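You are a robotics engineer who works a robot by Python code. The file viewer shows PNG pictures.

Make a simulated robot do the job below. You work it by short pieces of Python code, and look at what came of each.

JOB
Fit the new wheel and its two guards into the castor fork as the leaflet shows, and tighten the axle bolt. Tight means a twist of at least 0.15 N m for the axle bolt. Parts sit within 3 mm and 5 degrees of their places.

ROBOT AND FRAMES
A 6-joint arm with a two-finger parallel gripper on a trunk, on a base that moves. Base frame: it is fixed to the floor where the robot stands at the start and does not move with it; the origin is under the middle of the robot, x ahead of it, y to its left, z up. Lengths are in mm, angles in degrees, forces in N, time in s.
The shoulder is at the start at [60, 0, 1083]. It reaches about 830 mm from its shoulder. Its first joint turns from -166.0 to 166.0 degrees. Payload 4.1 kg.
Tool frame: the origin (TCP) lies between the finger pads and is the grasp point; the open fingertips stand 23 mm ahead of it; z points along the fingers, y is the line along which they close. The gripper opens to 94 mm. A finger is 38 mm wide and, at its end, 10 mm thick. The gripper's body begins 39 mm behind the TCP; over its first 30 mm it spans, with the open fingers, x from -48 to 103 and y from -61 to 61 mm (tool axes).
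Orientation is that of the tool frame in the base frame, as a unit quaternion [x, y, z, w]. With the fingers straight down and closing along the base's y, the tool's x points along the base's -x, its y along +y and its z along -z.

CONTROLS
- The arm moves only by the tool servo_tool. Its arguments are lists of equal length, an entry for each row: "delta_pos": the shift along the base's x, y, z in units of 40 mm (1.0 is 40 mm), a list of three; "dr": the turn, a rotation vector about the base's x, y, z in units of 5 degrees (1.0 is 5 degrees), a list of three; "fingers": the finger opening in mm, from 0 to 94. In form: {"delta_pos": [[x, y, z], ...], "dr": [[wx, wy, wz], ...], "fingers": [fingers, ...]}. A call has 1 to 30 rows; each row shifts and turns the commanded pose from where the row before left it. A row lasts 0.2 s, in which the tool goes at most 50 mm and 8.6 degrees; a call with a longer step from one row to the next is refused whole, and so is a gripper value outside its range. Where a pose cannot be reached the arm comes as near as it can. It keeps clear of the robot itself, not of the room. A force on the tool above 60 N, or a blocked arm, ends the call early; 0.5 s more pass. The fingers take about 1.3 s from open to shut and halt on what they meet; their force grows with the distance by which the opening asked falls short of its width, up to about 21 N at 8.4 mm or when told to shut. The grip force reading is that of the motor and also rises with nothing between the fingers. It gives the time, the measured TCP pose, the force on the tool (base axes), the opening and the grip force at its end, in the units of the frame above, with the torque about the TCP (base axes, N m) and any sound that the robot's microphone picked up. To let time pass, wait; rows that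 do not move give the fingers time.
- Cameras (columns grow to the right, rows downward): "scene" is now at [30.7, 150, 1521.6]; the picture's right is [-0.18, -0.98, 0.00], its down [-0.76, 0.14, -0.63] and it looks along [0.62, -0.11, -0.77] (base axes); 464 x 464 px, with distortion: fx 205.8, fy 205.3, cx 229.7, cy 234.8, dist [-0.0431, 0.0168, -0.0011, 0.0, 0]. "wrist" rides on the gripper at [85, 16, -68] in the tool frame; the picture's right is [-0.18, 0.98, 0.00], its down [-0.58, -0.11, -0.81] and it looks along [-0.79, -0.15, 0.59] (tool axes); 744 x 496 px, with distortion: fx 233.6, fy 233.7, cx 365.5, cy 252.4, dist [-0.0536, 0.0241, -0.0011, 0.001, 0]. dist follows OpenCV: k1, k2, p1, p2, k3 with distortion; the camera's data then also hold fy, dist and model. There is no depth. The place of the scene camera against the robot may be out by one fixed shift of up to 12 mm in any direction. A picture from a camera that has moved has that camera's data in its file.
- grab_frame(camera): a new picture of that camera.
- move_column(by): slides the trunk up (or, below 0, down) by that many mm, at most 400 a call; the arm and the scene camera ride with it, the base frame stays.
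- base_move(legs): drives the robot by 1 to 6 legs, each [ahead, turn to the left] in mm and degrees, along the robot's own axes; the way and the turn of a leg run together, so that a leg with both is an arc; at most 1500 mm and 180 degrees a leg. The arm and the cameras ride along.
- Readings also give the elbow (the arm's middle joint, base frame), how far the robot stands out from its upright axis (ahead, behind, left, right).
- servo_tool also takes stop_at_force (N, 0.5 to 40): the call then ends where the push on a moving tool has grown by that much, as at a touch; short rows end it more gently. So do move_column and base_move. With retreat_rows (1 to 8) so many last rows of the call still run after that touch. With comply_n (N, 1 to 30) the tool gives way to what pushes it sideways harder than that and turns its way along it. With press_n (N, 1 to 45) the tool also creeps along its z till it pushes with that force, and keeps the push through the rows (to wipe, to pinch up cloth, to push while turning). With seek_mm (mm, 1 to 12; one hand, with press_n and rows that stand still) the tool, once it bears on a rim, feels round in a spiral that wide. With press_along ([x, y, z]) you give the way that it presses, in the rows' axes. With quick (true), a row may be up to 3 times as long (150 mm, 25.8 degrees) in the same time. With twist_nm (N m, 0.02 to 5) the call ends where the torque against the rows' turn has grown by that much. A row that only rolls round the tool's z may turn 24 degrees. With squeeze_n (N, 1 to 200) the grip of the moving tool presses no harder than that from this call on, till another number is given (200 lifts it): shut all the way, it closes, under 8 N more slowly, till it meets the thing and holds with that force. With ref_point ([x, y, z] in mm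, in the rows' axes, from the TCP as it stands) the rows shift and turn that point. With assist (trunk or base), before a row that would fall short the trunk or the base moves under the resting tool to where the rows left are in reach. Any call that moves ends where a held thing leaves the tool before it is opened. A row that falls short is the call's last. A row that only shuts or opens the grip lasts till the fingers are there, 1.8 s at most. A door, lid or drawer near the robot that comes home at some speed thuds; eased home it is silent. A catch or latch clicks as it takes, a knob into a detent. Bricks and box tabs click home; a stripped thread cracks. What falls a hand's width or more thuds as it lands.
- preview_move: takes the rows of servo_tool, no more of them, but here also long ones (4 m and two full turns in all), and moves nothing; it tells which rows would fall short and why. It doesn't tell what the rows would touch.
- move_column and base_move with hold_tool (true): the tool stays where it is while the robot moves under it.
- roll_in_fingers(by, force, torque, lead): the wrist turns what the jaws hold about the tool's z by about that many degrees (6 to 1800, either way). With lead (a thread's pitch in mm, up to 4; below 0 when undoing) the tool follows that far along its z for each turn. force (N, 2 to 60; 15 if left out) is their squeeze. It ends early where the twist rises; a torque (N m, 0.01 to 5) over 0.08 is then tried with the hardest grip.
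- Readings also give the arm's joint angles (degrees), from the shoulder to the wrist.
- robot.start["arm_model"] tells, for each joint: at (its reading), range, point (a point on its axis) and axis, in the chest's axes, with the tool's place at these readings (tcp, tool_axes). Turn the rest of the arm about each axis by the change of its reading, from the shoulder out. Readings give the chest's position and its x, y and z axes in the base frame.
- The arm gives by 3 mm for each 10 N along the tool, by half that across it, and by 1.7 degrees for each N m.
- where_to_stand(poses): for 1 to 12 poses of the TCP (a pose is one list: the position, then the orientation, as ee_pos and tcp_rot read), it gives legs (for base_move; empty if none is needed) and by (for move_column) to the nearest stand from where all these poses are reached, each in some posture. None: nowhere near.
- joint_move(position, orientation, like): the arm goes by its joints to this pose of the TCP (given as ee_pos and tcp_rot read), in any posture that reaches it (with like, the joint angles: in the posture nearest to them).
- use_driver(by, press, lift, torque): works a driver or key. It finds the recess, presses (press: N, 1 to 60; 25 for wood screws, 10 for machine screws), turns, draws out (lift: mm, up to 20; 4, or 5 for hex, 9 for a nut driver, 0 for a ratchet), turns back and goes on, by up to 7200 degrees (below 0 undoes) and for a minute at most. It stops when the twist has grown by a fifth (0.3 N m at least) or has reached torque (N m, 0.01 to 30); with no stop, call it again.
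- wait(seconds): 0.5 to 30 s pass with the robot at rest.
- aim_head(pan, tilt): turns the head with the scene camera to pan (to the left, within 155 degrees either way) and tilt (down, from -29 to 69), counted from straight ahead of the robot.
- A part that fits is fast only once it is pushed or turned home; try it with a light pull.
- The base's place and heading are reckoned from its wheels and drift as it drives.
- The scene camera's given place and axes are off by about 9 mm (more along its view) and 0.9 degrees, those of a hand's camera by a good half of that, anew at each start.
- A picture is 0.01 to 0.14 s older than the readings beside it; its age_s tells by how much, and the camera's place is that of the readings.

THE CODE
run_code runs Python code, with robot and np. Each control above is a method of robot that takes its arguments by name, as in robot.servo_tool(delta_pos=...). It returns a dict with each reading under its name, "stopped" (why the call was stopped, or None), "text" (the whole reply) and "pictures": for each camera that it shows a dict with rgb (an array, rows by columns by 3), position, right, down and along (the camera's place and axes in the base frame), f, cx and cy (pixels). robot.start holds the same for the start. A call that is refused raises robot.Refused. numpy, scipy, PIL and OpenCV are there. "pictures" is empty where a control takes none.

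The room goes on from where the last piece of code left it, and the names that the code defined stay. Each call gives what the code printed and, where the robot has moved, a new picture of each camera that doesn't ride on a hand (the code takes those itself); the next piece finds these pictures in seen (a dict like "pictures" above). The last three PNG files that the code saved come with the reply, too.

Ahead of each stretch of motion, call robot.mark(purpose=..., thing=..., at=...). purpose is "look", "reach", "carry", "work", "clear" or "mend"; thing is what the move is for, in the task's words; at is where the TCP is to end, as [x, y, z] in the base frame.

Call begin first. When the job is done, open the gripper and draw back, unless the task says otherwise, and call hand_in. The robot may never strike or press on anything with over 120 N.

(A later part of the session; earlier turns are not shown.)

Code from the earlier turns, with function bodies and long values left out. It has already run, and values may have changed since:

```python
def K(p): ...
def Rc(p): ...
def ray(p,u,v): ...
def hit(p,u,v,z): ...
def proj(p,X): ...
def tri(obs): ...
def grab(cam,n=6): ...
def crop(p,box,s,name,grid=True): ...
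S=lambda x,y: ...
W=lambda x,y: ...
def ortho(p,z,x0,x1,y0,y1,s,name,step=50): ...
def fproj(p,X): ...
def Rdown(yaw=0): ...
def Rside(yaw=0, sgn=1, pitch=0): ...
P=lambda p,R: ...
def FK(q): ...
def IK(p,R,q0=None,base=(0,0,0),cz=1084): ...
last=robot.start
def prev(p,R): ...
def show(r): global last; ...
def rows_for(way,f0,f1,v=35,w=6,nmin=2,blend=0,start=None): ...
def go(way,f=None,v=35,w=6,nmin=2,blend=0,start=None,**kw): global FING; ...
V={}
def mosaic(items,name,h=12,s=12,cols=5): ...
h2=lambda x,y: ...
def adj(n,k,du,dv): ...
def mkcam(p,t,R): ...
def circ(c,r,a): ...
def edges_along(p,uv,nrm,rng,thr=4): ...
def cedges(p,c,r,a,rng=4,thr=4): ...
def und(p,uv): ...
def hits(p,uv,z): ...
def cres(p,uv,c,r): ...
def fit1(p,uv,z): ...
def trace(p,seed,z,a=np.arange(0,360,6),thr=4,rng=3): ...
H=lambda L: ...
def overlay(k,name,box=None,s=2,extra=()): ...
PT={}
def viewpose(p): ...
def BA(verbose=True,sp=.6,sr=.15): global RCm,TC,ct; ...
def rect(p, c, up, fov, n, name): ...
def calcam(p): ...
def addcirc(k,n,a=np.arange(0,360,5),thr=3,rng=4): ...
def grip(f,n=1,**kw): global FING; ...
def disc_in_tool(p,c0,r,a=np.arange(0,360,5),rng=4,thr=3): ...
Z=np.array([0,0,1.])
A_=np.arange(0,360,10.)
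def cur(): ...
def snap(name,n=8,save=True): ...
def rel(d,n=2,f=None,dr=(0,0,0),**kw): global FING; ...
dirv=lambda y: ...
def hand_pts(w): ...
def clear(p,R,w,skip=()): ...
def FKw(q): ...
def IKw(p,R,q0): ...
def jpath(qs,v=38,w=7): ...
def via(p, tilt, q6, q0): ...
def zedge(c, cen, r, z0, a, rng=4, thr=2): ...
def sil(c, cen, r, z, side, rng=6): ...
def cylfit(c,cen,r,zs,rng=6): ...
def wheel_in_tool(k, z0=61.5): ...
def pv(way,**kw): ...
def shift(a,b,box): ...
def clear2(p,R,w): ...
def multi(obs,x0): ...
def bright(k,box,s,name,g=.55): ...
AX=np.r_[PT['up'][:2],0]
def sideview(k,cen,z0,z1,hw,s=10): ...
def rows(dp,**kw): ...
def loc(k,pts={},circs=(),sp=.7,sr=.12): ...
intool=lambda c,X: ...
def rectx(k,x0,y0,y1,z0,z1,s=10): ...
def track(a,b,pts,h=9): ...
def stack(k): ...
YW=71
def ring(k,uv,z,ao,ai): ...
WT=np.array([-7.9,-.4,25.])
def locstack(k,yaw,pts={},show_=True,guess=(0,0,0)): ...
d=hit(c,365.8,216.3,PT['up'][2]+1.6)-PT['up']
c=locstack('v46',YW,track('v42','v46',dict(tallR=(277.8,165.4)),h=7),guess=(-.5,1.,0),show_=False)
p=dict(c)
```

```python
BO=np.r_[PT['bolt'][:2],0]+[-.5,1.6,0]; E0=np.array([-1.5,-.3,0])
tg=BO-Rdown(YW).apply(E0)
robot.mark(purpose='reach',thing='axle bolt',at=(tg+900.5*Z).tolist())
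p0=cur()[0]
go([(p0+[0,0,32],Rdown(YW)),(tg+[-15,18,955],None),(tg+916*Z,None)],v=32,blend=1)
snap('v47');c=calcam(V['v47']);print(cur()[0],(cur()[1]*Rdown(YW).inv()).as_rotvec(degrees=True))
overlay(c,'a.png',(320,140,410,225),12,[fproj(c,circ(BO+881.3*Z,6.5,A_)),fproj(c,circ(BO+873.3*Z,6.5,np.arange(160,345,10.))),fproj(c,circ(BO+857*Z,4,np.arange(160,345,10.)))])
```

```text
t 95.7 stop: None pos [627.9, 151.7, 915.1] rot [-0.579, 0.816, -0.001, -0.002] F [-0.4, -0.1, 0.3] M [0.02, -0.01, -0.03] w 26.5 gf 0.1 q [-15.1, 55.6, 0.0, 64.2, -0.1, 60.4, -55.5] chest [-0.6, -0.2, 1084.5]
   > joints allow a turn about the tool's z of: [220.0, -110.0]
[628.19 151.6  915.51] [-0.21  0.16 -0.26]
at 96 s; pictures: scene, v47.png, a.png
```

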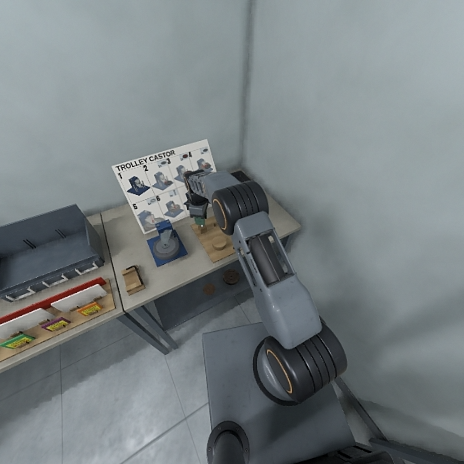

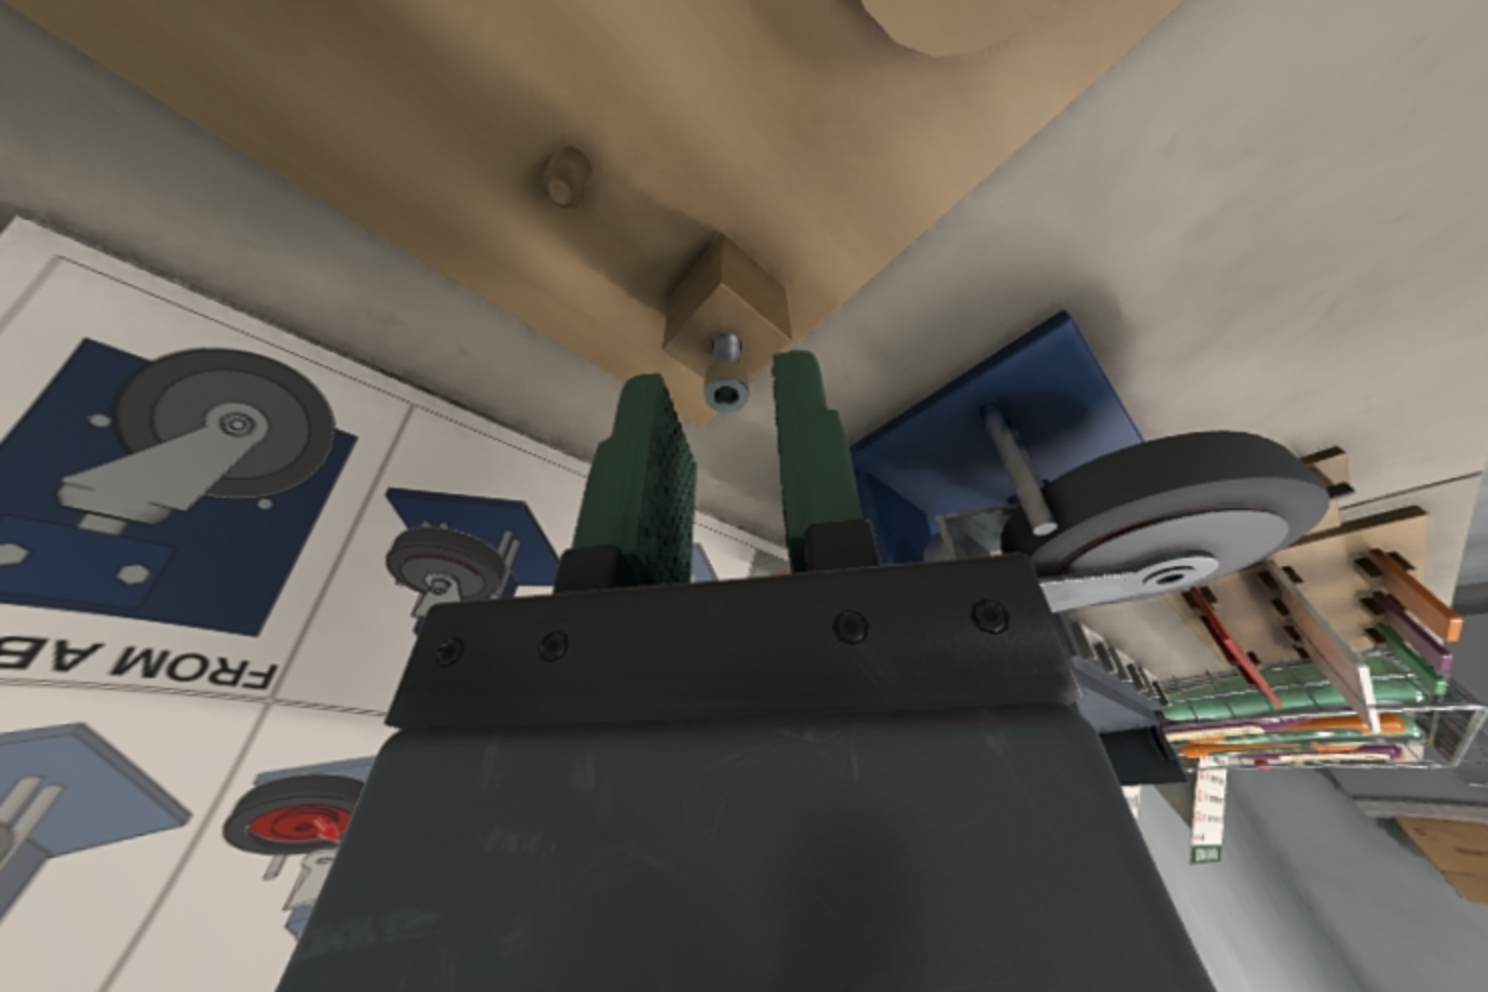

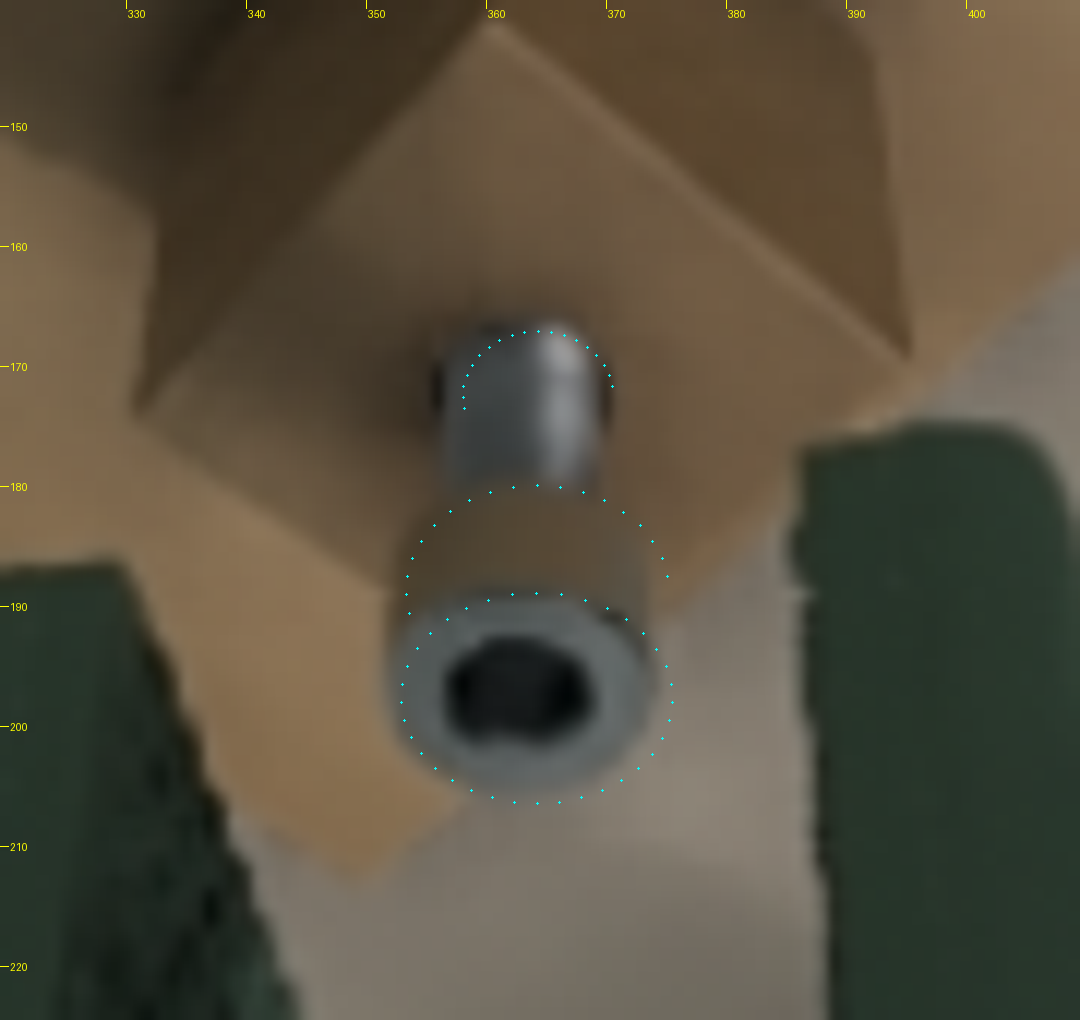

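```python
PT['wash']=PT['up']+1.6*Z;PT['peg']=np.array([649.7,95.6,843.1])
P47=dict(bolt=(362.8,197.4),tallR=(522.3,263.2),wash=(584.3,287.5),peg=(280.5,95.5))
c=loc('v47',dict(bolt=P47['bolt'],tallR=P47['tallR'],wash=P47['wash']),sp=1.2);b=intool(c,PT['bolt']);print(b)
d=c['Rt'].apply(b-[-1.5,-.3,19.4]);print(d)
dr=(Rdown(YW)*cur()[1].inv()).as_rotvec(degrees=True)
rel(d,n=4,dr=dr,f=20)
snap('v48',save=False);c=loc('v48',track('v47','v48',{k:P47[k] for k in('bolt','tallR','wash')},h=8),sp=1.2);b=intool(c,PT['bolt']);print(b,(cur()[1]*Rdown(YW).inv()).as_rotvec(degrees=True))
crop(V['v48'],(320,160,410,240),12,'a.png');mosaic([(V['v47'],*uv) for uv in P47.values()],'b.png')
```

```text
loc v47 [628.71 150.93 915.74] +- [0.23 0.35 0.37] cost 12.9
[-1.68 -0.99 34.43]
[  0.61  -0.08 -15.04]
t 97.0 stop: None pos [628.2, 153.0, 901.6] rot [-0.583, 0.812, -0.001, -0.002] F [-0.4, 0.6, 0.2] M [0.01, -0.04, -0.01] w 19.5 gf 0.2 q [-15.1, 57.2, 0.0, 63.9, -0.1, 59.0, -56.0] chest [-0.5, -0.2, 1084.5]
   > joints allow a turn about the tool's z of: [220.0, -110.0]
{'bolt': array([364.02, 214.54], dtype=float32), 'tallR': array([530.14, 280.37], dtype=float32)}
loc v48 [629.41 151.04 901.31] +- [0.22 0.4  0.38] cost 0.7
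[-1.32 -0.22 20.01] [-0.25  0.12  0.21]
at 97 s; pictures: scene, a.png, b.png
```

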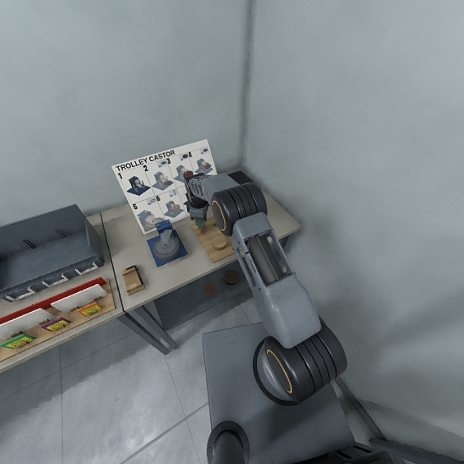

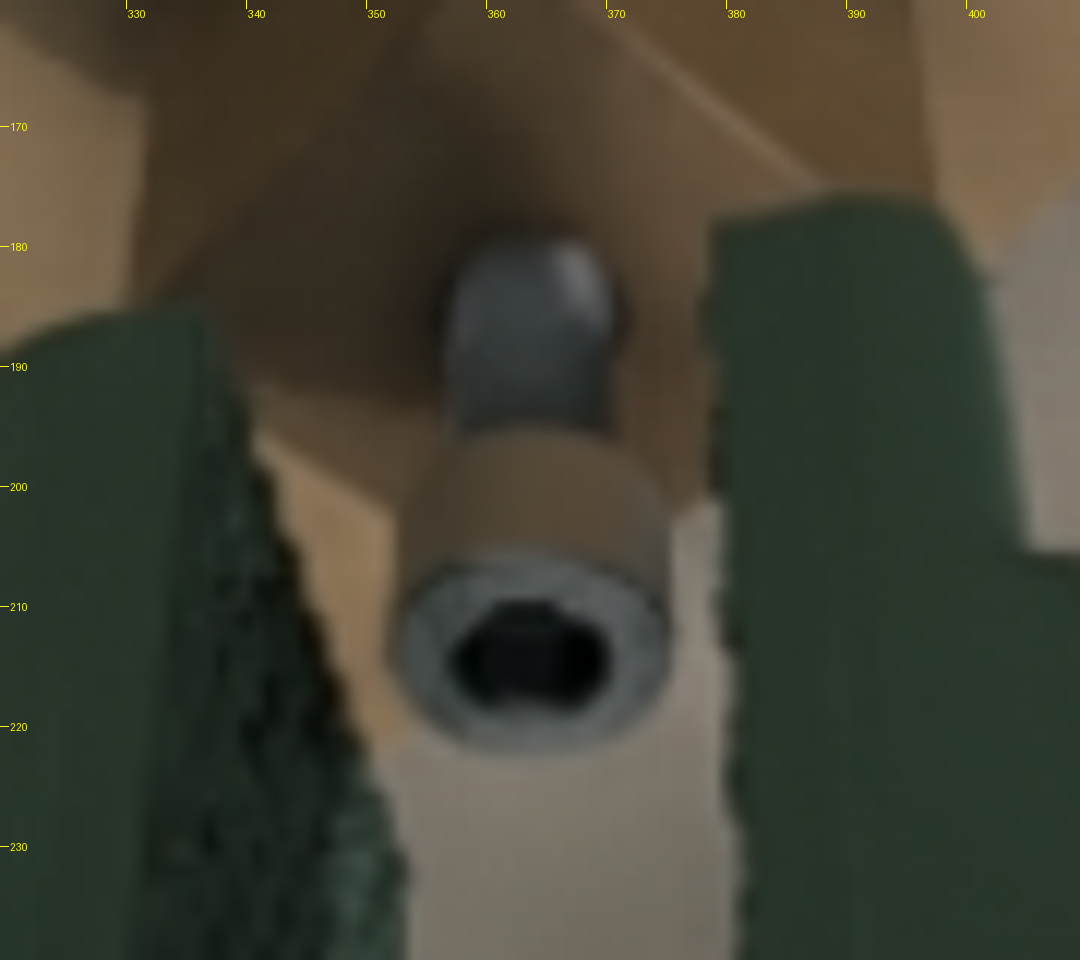

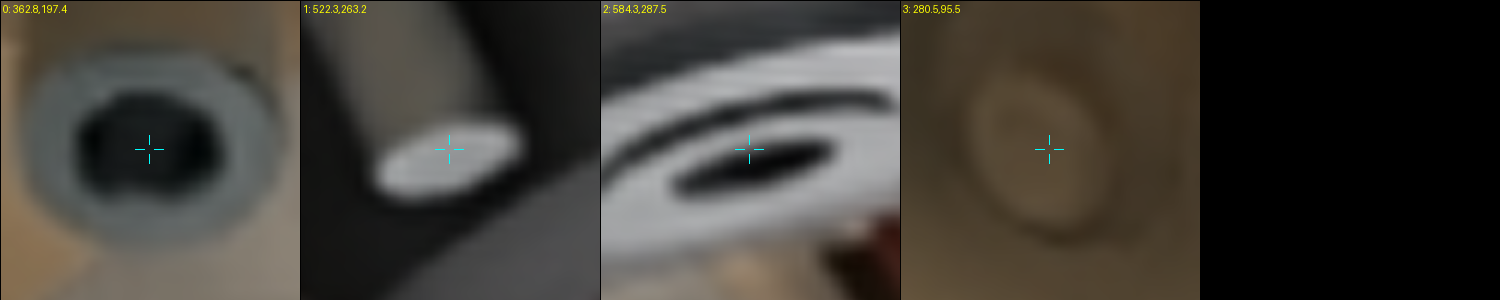

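```python
rel([0,0,-.5],n=1)
grip(0,squeeze_n=200);snap('v49',save=False)
if 10<last['grip_width']<14:
    tg=AX+[-.7,1.2,0]-Rdown(YW).apply(E0)
    robot.mark(purpose='carry',thing='axle bolt',at=(tg+942*Z).tolist())
    p0,R0=cur();up=[[0,0,z] for z in(2,5,8,10,12,16,22)]
    rw=rows_for([(p0+[-12,15,112],Rdown(YW)),(tg+[8,-10,1012],None),(tg+995*Z,None)],0,0,v=30,blend=1,start=(p0+[0,0,75],R0))
    rw['delta_pos']=(np.array(up)/40).tolist()+rw['delta_pos'];rw['dr']=[[0,0,0]]*7+rw['dr'];rw['fingers']=[0]*len(rw['dr'])
    show(robot.servo_tool(**rw));snap('v50',n=16);print(cur()[0],(cur()[1]*Rdown(YW).inv()).as_rotvec(degrees=True))
    cc=mkcam(V['v50'],TC,RCm)
    overlay(cc,'a.png',(325,125,405,230),12,[fproj(cc,circ([-1.4,-.3,19.5],6.5,A_)),fproj(cc,circ([-1.4,-.3,77.5],4,np.arange(-90,91,15.)))])
```

```text
t 97.6 stop: None pos [629.4, 153.3, 900.4] rot [-0.583, 0.812, -0.001, -0.002] F [0.1, 0.1, -0.1] M [-0.02, -0.01, 0.0] w 19.5 gf 0.0 q [-15.1, 57.5, 0.0, 63.5, -0.1, 59.1, -56.0] chest [-0.4, -0.2, 1084.5]
   > joints allow a turn about the tool's z of: [220.0, -110.0]
t 98.3 stop: None pos [627.4, 152.5, 901.3] rot [-0.583, 0.812, -0.001, -0.002] F [1.3, -0.1, 1.8] M [-0.04, -0.01, 0.03] w 11.7 gf 21.1 q [-15.1, 57.3, 0.0, 63.7, -0.2, 59.1, -56.0] chest [-0.7, -0.3, 1084.5]
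   > mean force: [-0.43, -0.52, 0.51]
   > joints allow a turn about the tool's z of: [220.0, -110.0]
t 102.1 stop: None pos [515.1, 299.0, 994.8] rot [-0.578, 0.816, 0.002, 0.003] F [0.2, -0.3, -0.4] M [-0.01, -0.01, 0.01] w 11.7 gf 21.1 q [-33.3, 40.3, 0.0, 77.7, 0.2, 61.7, -37.5] chest [-0.6, -0.2, 1084.5]
   > joints allow a turn about the tool's z of: [210.0, -130.0]
[515.55 299.19 994.36] [ 0.32 -0.14 -0.37]
at 102 s; pictures: scene, v50.png, a.png
```

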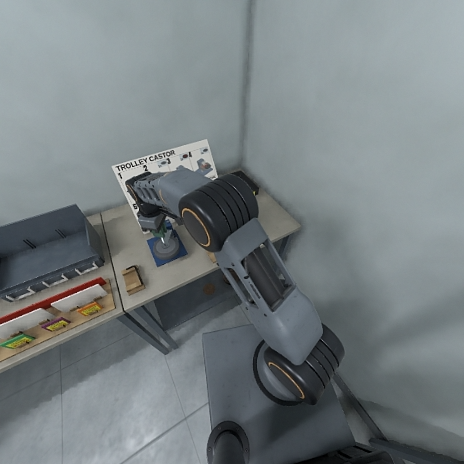

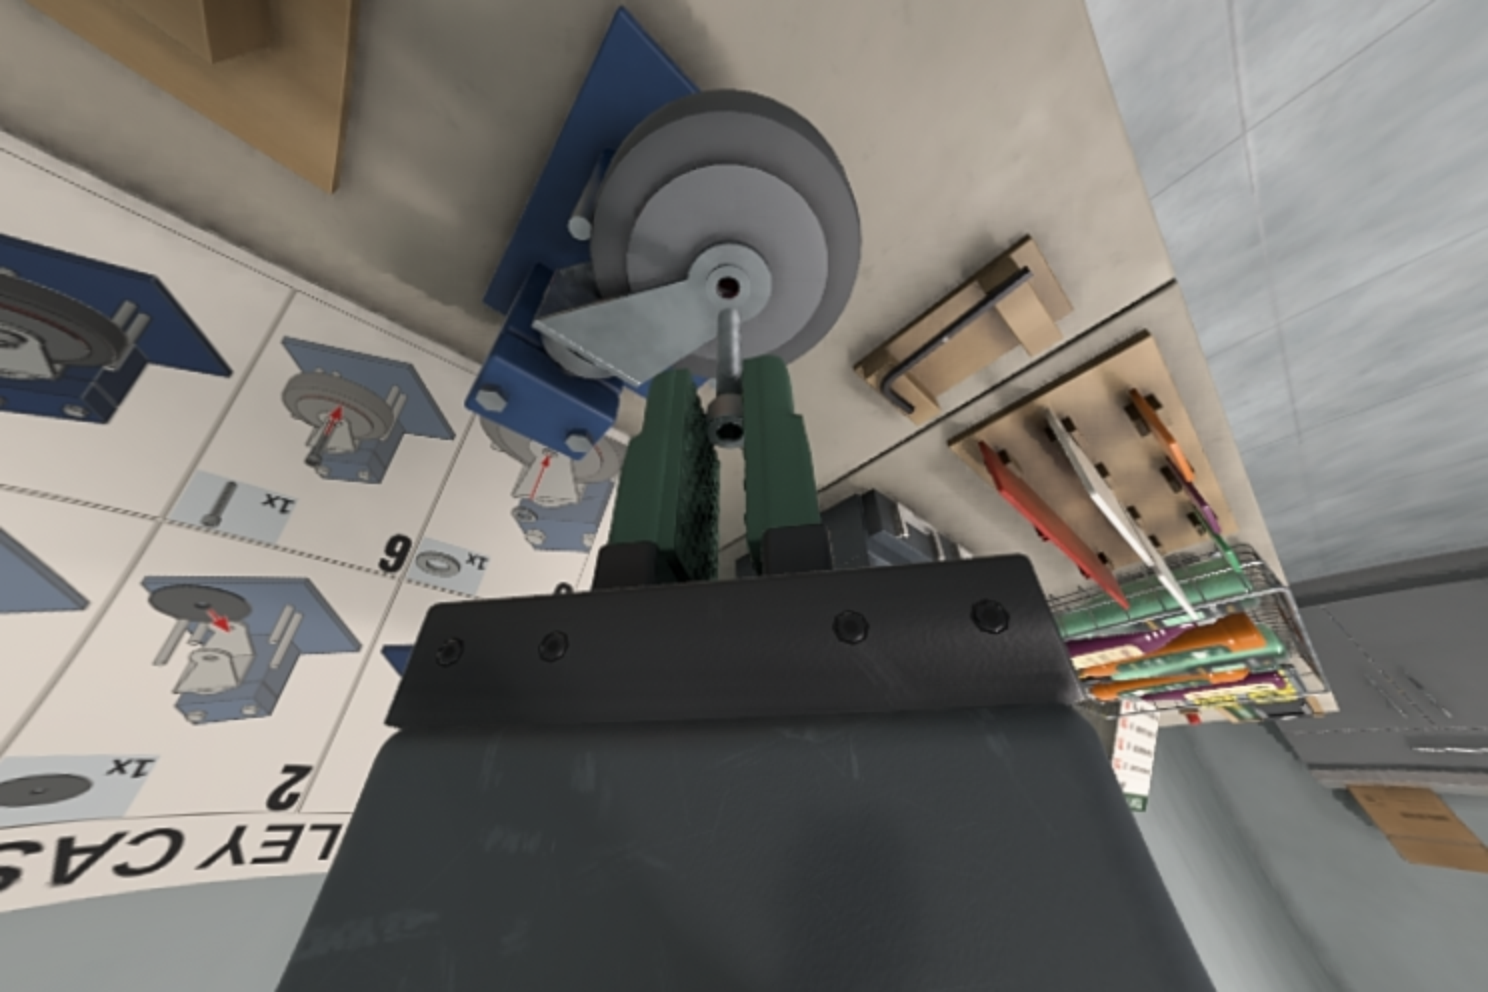

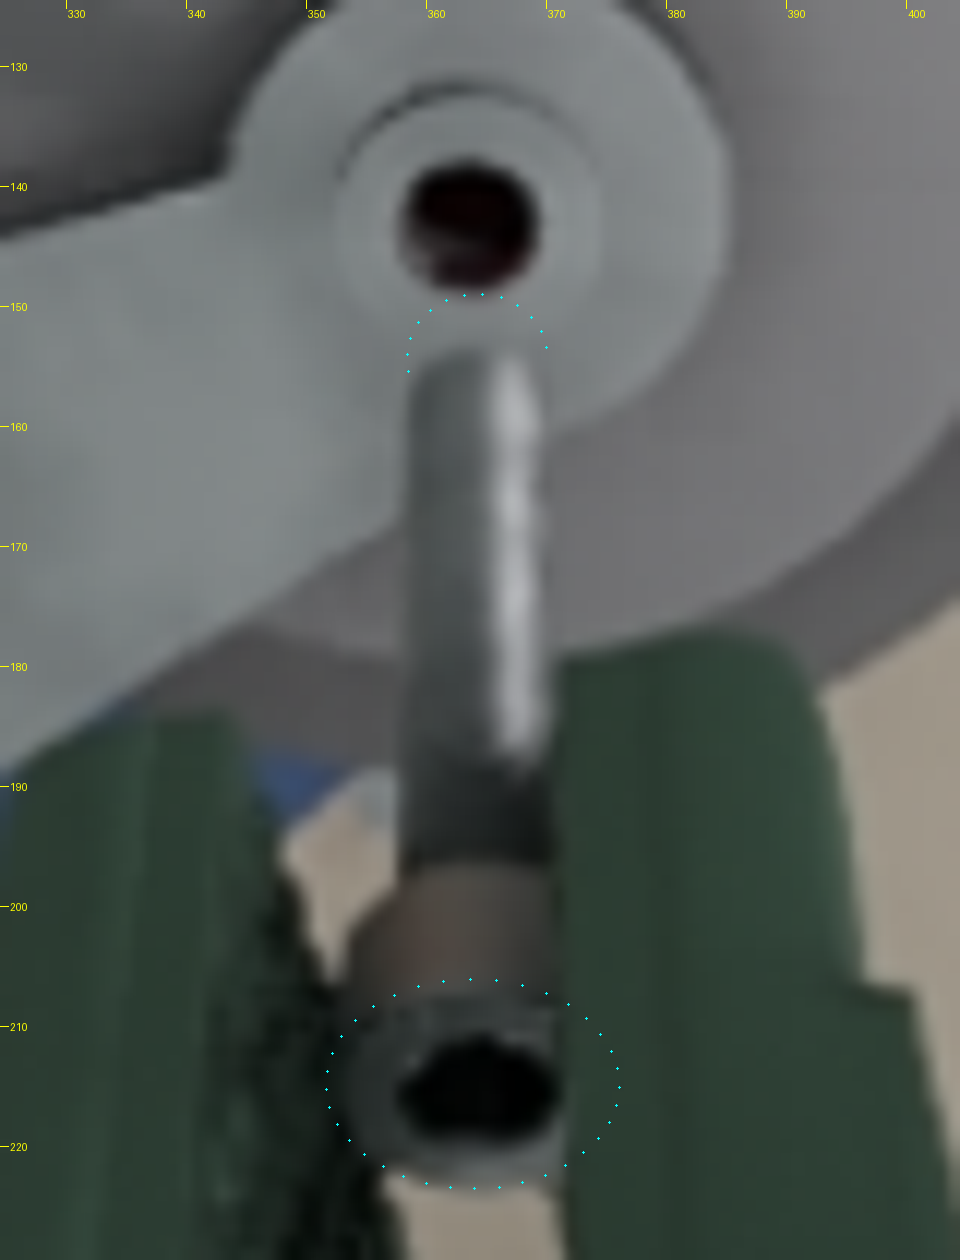

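```python
def locb(k,pts,guess=(-.5,1.,0)):
    c=calcam(V[k]);g=np.array(guess,float);yaw=YW
    eg=trace(c,fproj(c,circ(PT['gd']+g,36,A_)),898.6,a=yaw+180+np.arange(-125,80,4.),thr=1.,rng=3)
    et=trace(c,fproj(c,circ(PT['w2out']+g,48.7,A_)),894.16,a=yaw+180+np.arange(-40,40,4.),thr=1.,rng=3)
    eu=trace(c,fproj(c,circ(PT['up']+g,15,A_)),903.79,a=yaw+180+np.arange(-110,70,8.),thr=1.,rng=3)
    c=loc(k,pts,[(PT['gd'],36,eg),(np.array([518.55,298.45,894.16]),48.6,et),(PT['up'],15.1,eu)],sp=2.0)
    print('hole in tool',intool(c,PT['wash']));return c
c=locb('v50',dict(wash=(363.5,143.4),tallR=(289.5,114)))
TIP=np.array([-1.4,-.35,73.5])
d=PT['wash']-(c['tt']+c['Rt'].apply(TIP));print(d,(c['Rt']*Rdown(YW).inv()).as_rotvec(degrees=True))
rows([[d[0]*.5,d[1]*.5,-3],[d[0]*.5,d[1]*.5,-5],[0,0,d[2]+2+8+2],[0,0,-2]],stop_at_force=2.5)
snap('v51',n=16,save=False);c=locb('v51',track('v50','v51',dict(tallR=(289.5,114)),h=7))
d=PT['wash']-(c['tt']+c['Rt'].apply(TIP));print(d,(c['Rt']*Rdown(YW).inv()).as_rotvec(degrees=True))
overlay(c,'a.png',(335,125,395,185),16,[fproj(c,circ(PT['wash'],4.4,A_)),fproj(c,circ(PT['wash'],8,A_))])
```

```text
circle [516.85 299.38 898.6 ] 35.94 52 0.11
  circle [517.84 299.88 894.16] 48.68 20 0.11
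  circle [516.36 299.94 903.79] 14.98 23 0.09
loc v50 [517.   297.71 994.  ] +- [0.19 0.2  0.23] cost 27.9
hole in tool [-0.33 -0.48 88.61]
[ -0.24  -0.95 -15.12] [ 0.4   0.03 -0.58]
t 103.3 stop: None pos [516.8, 298.9, 980.4] rot [-0.578, 0.816, 0.002, 0.003] F [0.9, 0.5, 0.1] M [0.05, -0.02, 0.03] w 11.7 gf 21.6 q [-33.1, 41.4, 0.0, 78.4, 0.3, 60.0, -37.7] chest [-0.5, -0.2, 1084.5]
   > joints allow a turn about the tool's z of: [210.0, -130.0]
{'tallR': array([287.62, 125.17], dtype=float32)}
  circle [516.82 299.2  898.6 ] 35.99 52 0.11
  circle [517.9  299.75 894.16] 48.8 20 0.11
  circle [516.4  299.9  903.79] 15.06 23 0.1
loc v51 [517.54 296.15 980.15] +- [0.16 0.17 0.21] cost 28.5
hole in tool [-1.7   0.52 74.78]
[-0.72  0.58 -1.27] [ 0.41  0.08 -0.57]
at 103 s; pictures: scene, a.png
```

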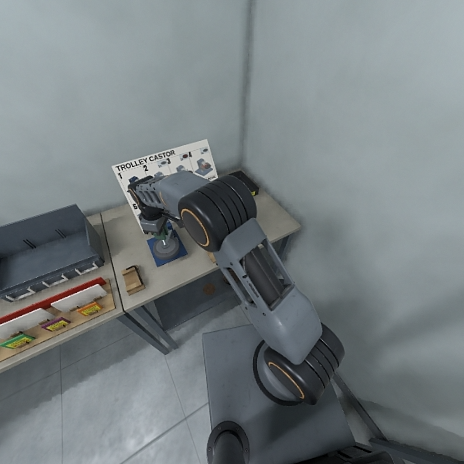

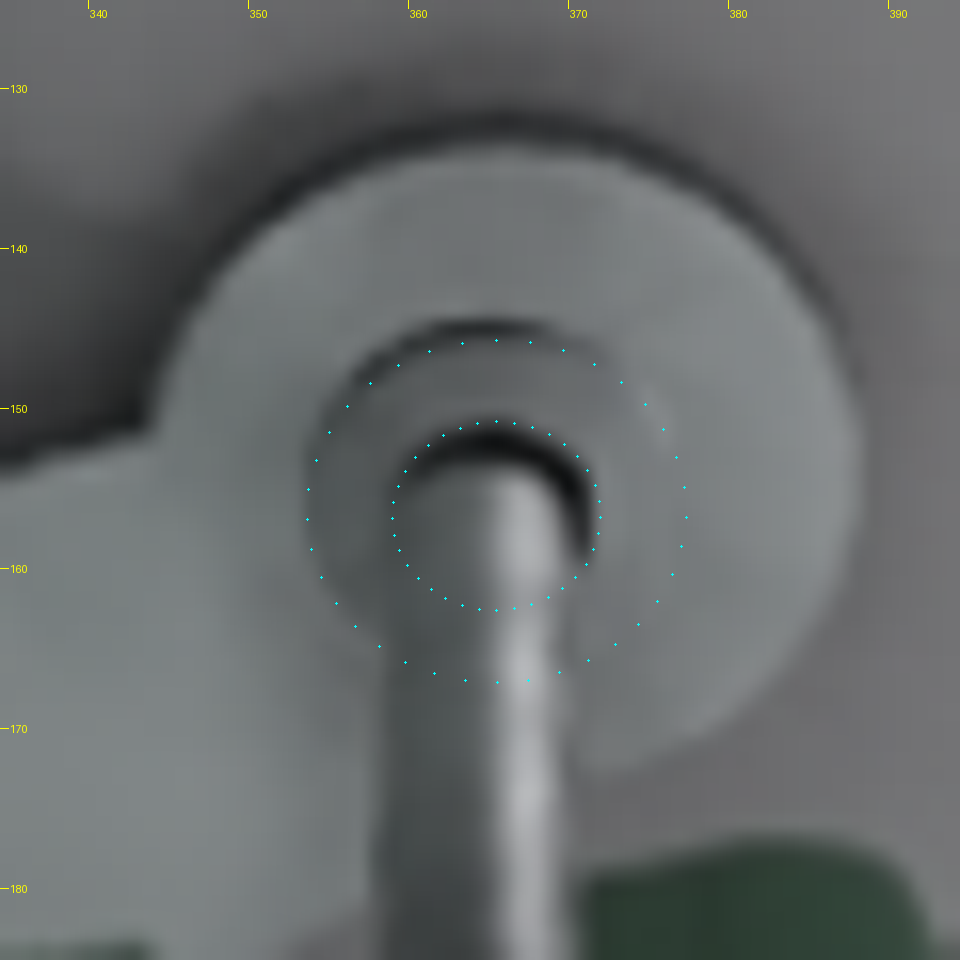

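```python
dp=[[-.45,.5,-.3]]+[[0,0,-.8]]*4+[[0,0,-1.2]]*10
show(robot.servo_tool(delta_pos=(np.array(dp)/40).tolist(),dr=[[-.3/5,0,0]]+[[0,0,0]]*(len(dp)-1),fingers=[0]*len(dp),ref_point=[0,0,-71],stop_at_force=4))
snap('v52',n=16,save=False);c=locb('v52',track('v50','v52',dict(tallR=(289.5,114)),h=7))
d=PT['wash']-(c['tt']+c['Rt'].apply(TIP));print(d,(c['Rt']*Rdown(YW).inv()).as_rotvec(degrees=True))
overlay(c,'a.png',(300,70,440,230),7,[fproj(c,circ(PT['wash'],8,A_)),fproj(c,circ(PT['gd'],36,A_))])
```

```text
t 106.6 stop: None pos [515.5, 300.3, 965.9] rot [-0.579, 0.816, -0.001, -0.001] F [-0.8, -0.1, 0.1] M [-0.05, 0.05, 0.0] w 11.7 gf 21.4 q [-33.4, 42.9, 0.0, 78.5, -0.2, 58.6, -37.2] chest [-0.6, -0.2, 1084.5]
   > joints allow a turn about the tool's z of: [210.0, -130.0]
{'tallR': array([281.21, 135.68], dtype=float32)}
  circle [516.39 299.94 898.6 ] 35.65 52 0.1
  circle [518.69 302.17 894.16] 50.73 17 0.22
  circle [515.84 300.2  903.79] 14.93 23 0.11
loc v52 [517.17 297.43 965.25] +- [0.13 0.14 0.18] cost 58.6
hole in tool [-1.14 -0.14 59.86]
[-0.25 -0.18 13.64] [ 0.01  0.15 -0.51]
at 107 s; pictures: scene, a.png
```

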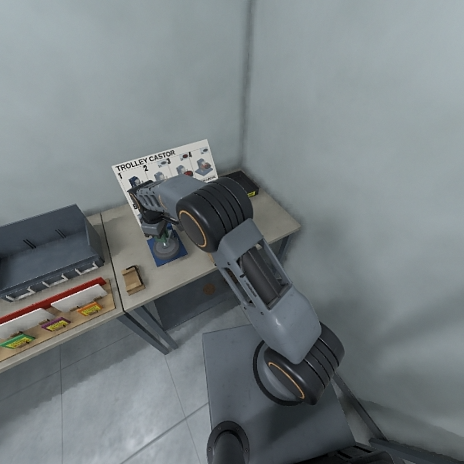

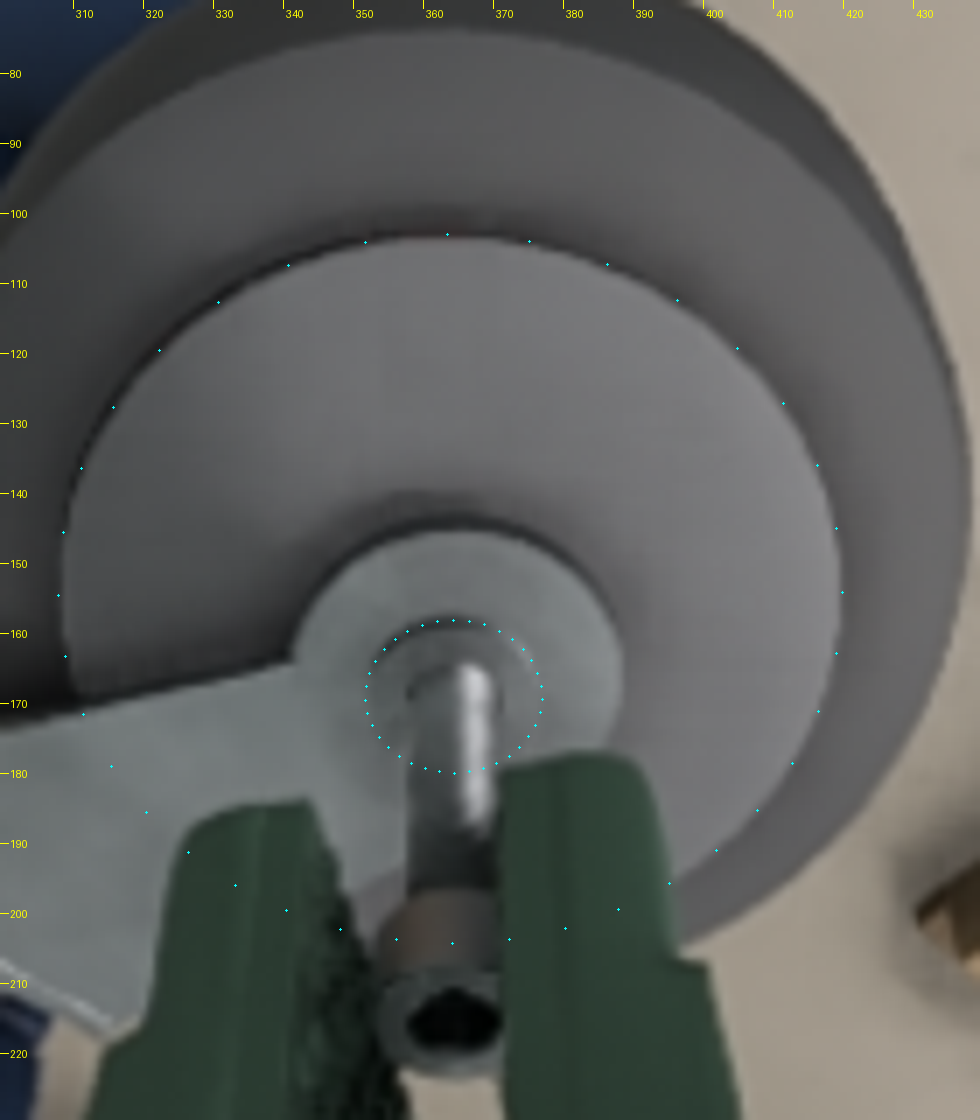

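```python
rows([[0,0,-2]]+[[0,0,-4]]*4+[[0,0,-2]]+[[0,0,-1.1]]*12,stop_at_force=4)
show(robot.wait(seconds=.5))
snap('v53',n=16,save=False);c=locstack('v53',YW,track('v50','v53',dict(tallR=(289.5,114)),h=7),guess=(-.8,1.2,0))
d=PT['wash']-(c['tt']+c['Rt'].apply(TIP));print(d,(c['Rt']*Rdown(YW).inv()).as_rotvec(degrees=True))
```

```text
t 110.0 stop: stopped in row 14: the force on the tool changed by as much as was asked; the commanded pose now lies on the row's line, as far along as the tool got pos [516.0, 300.3, 939.1] rot [-0.579, 0.816, -0.001, -0.001] F [-0.2, -0.7, -0.4] M [-0.02, 0.0, -0.02] w 10.9 gf 21.6 q [-33.4, 45.2, 0.0, 79.4, -0.2, 55.4, -37.2] chest [-0.6, -0.2, 1084.5]
   > joints allow a turn about the tool's z of: [210.0, -130.0]
   > stopped in row 14: the force on the tool changed by as much as was asked; the commanded pose now lies on the row's line, as far along as the tool got
t 110.5 stop: None pos [516.0, 300.3, 939.1] rot [-0.579, 0.816, -0.001, -0.001] F [0.7, 0.0, -0.3] M [-0.06, 0.02, -0.01] w 10.9 gf 21.5 q [-33.4, 45.2, 0.0, 79.4, -0.2, 55.4, -37.2] chest [-0.6, -0.2, 1084.5]
   > mean force: [0.38, -0.32, 0.51]
{'tallR': array([270.13, 160.35], dtype=float32)}
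  circle [516.8  299.46 898.6 ] 35.92 52 0.15
  circle [517.54 299.58 894.16] 48.63 20 0.1
loc v53 [517.   297.44 938.24] +- [0.09 0.09 0.18] cost 43.3
hole in tool [-1.24 -0.22 34.45]
[-0.05 -0.03 40.65] [-0.11  0.17 -0.5 ]
at 110 s; pictures: scene, a.png
```

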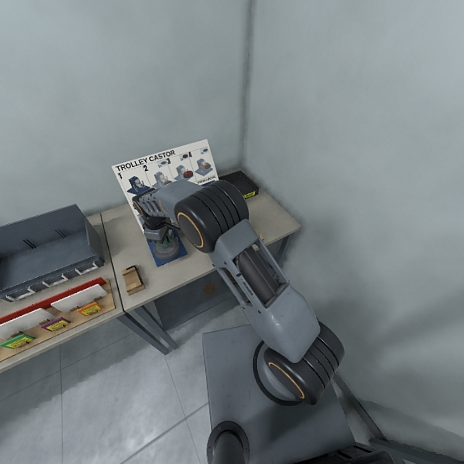

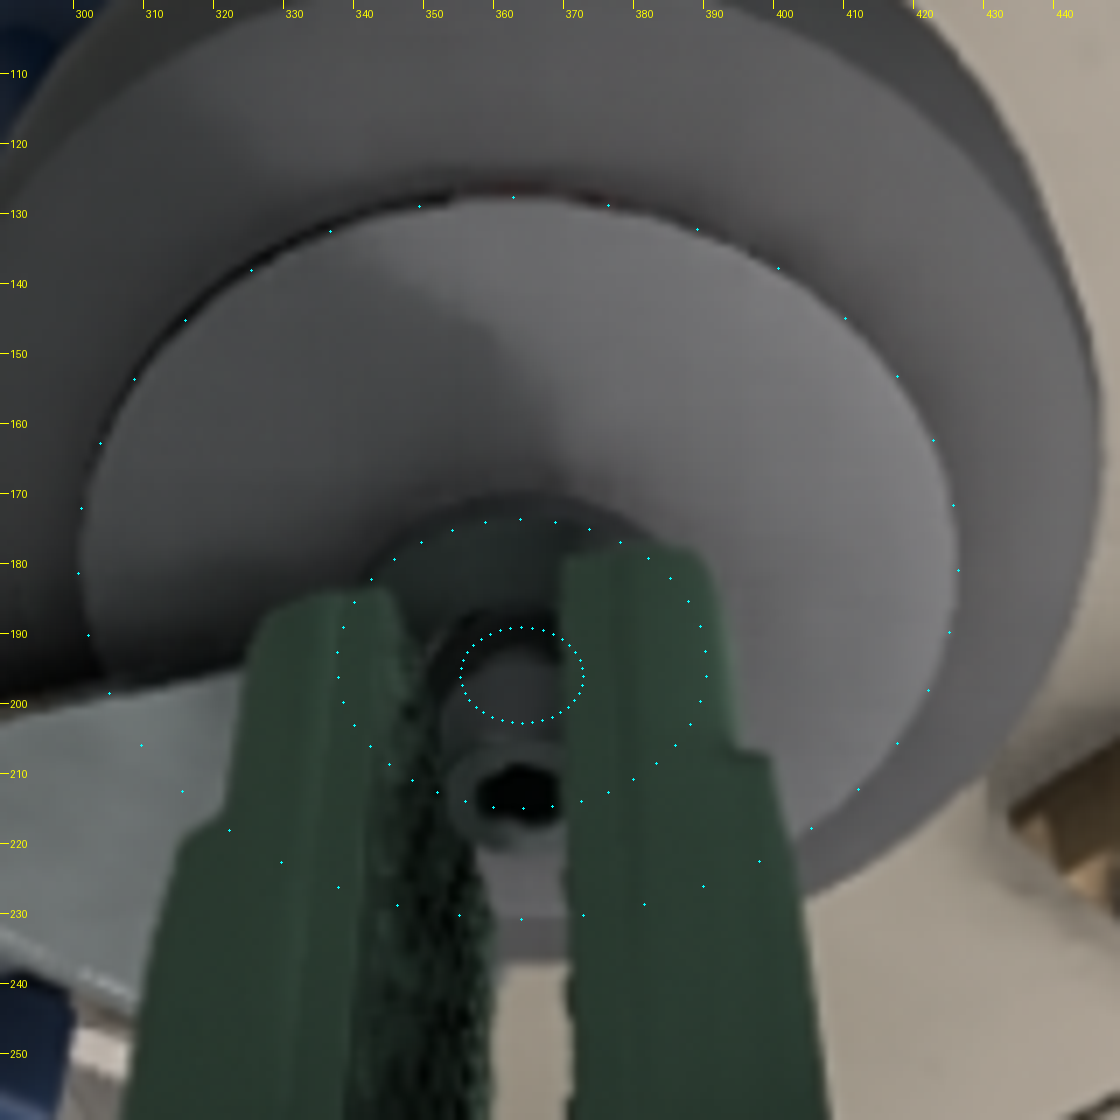

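```python
robot.mark(purpose='work',thing='axle bolt',at=[516,300,933])
show(robot.roll_in_fingers(by=540,force=15,lead=1.25));FING=last['grip_width']
snap('v54',n=16);print(cur()[0],(cur()[1]*Rdown(0).inv()).as_rotvec(degrees=True))
```

```text
t 129.0 stop: None pos [515.1, 298.3, 937.4] rot [0.816, 0.578, -0.003, 0.001] F [0.1, -0.3, 0.8] M [0.03, 0.01, -0.01] w 19.0 gf 0.0 q [-33.3, 45.3, 0.0, 79.4, -0.2, 55.5, 142.8] chest [-0.6, -0.2, 1084.5]
   > mean force: [-0.06, -0.12, 0.23]
   > fingers rolled: 540.0
   > strokes: 4
[516.43 298.43 937.2 ] [  -0.22   -0.12 -109.41]
at 129 s; pictures: scene, v54.png
```

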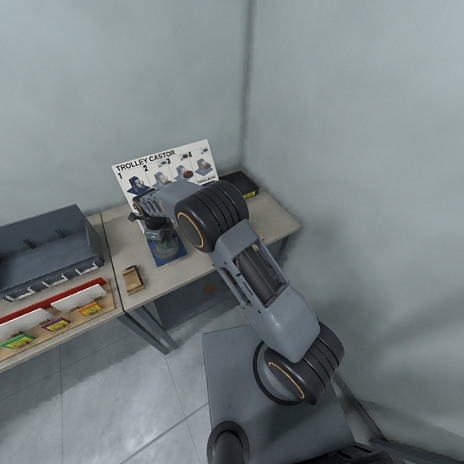

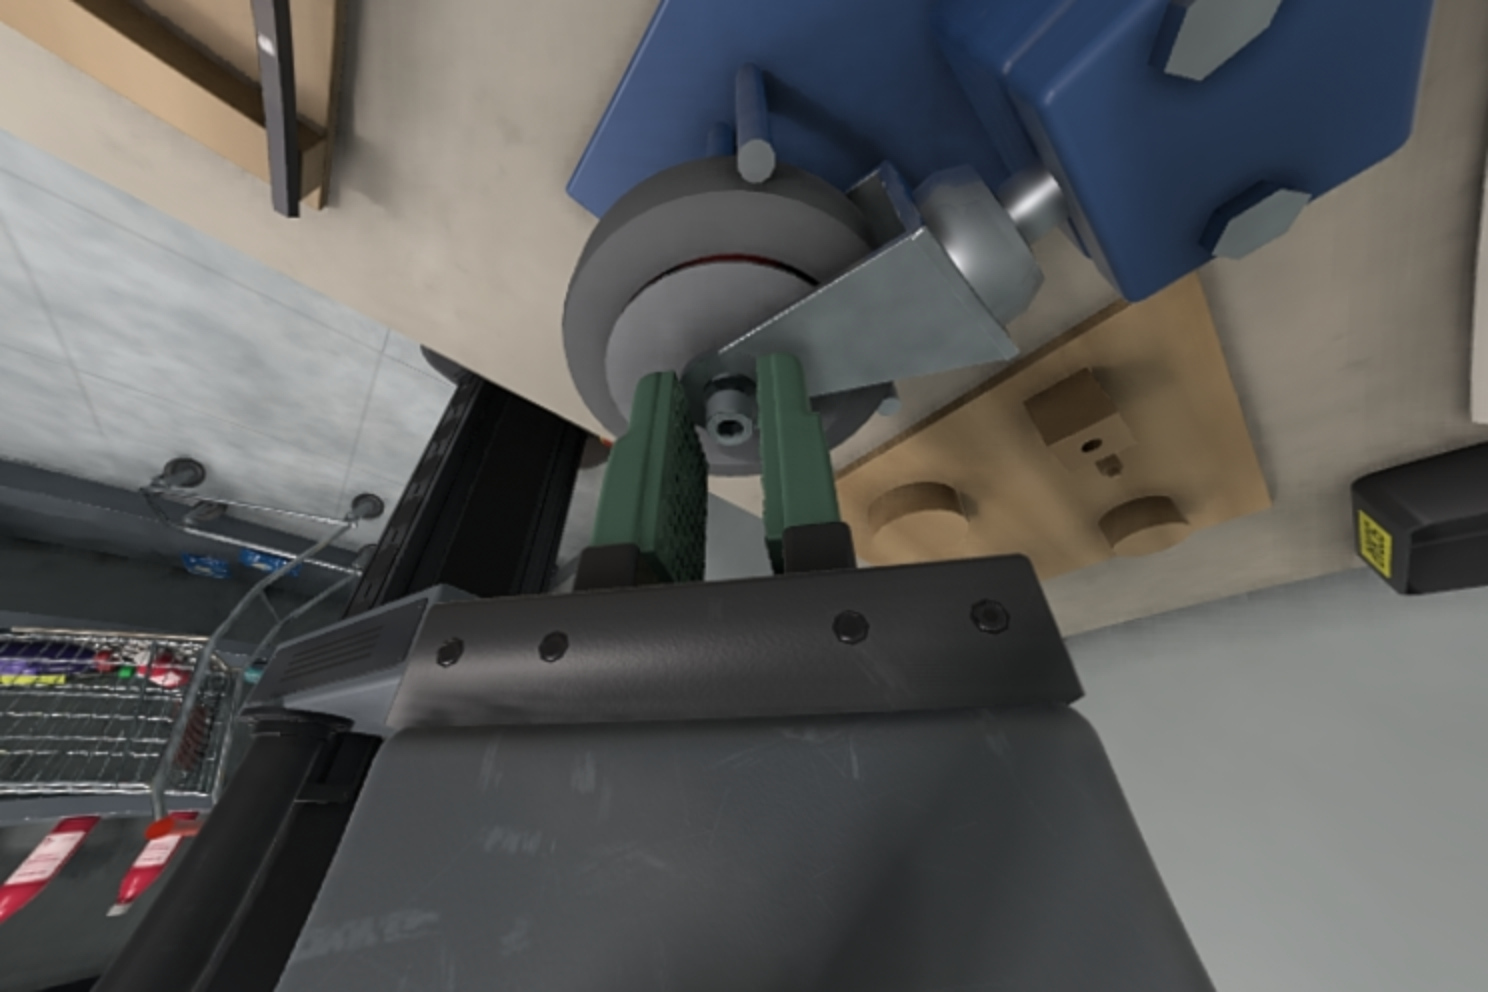

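```python
def headgap(k,uvh,yaw,pts={},guess=(0,0,0),a=np.arange(-110,25,4.)):
    c=calcam(V[k]);g=np.array(guess,float)
    eg=trace(c,fproj(c,circ(PT['gd']+g,36,A_)),898.6,a=a,thr=1.,rng=4)
    c=loc(k,pts,[(PT['gd'],36,eg)],sp=2.5);d=ray(c,*uvh);o=c['position'];t=((AX-o)[:2]@d[:2])/(d[:2]@d[:2]);X=o+t*d
    print('head top',X,'gap',X[2]-8-PT['wash'][2],'in tool',intool(c,X));return c
c=headgap('v54',(364.3,214.5),-109,dict(tallL=(377.8,80),tallR=(443.7,202.7)),guess=(-1.5,-1,0),a=np.arange(45,180,4.))
p=dict(c);p['rgb']=(255*(c['rgb']/255.)**.7).astype(np.uint8)
overlay(p,'a.png',(330,170,400,235),15,[fproj(c,circ(PT['wash'],8,A_))])
bright('v53',(330,170,400,235),15,'b.png',.45)
```

```text
circle [517.11 296.8  898.6 ] 35.94 34 0.15
loc v54 [518.09 300.02 937.49] +- [0.14 0.11 0.26] cost 10.8
head top [517.44 298.52 917.33] gap 3.9496037825189205 in tool [-1.58 -0.11 20.16]
at 129 s; pictures: a.png, b.png
```

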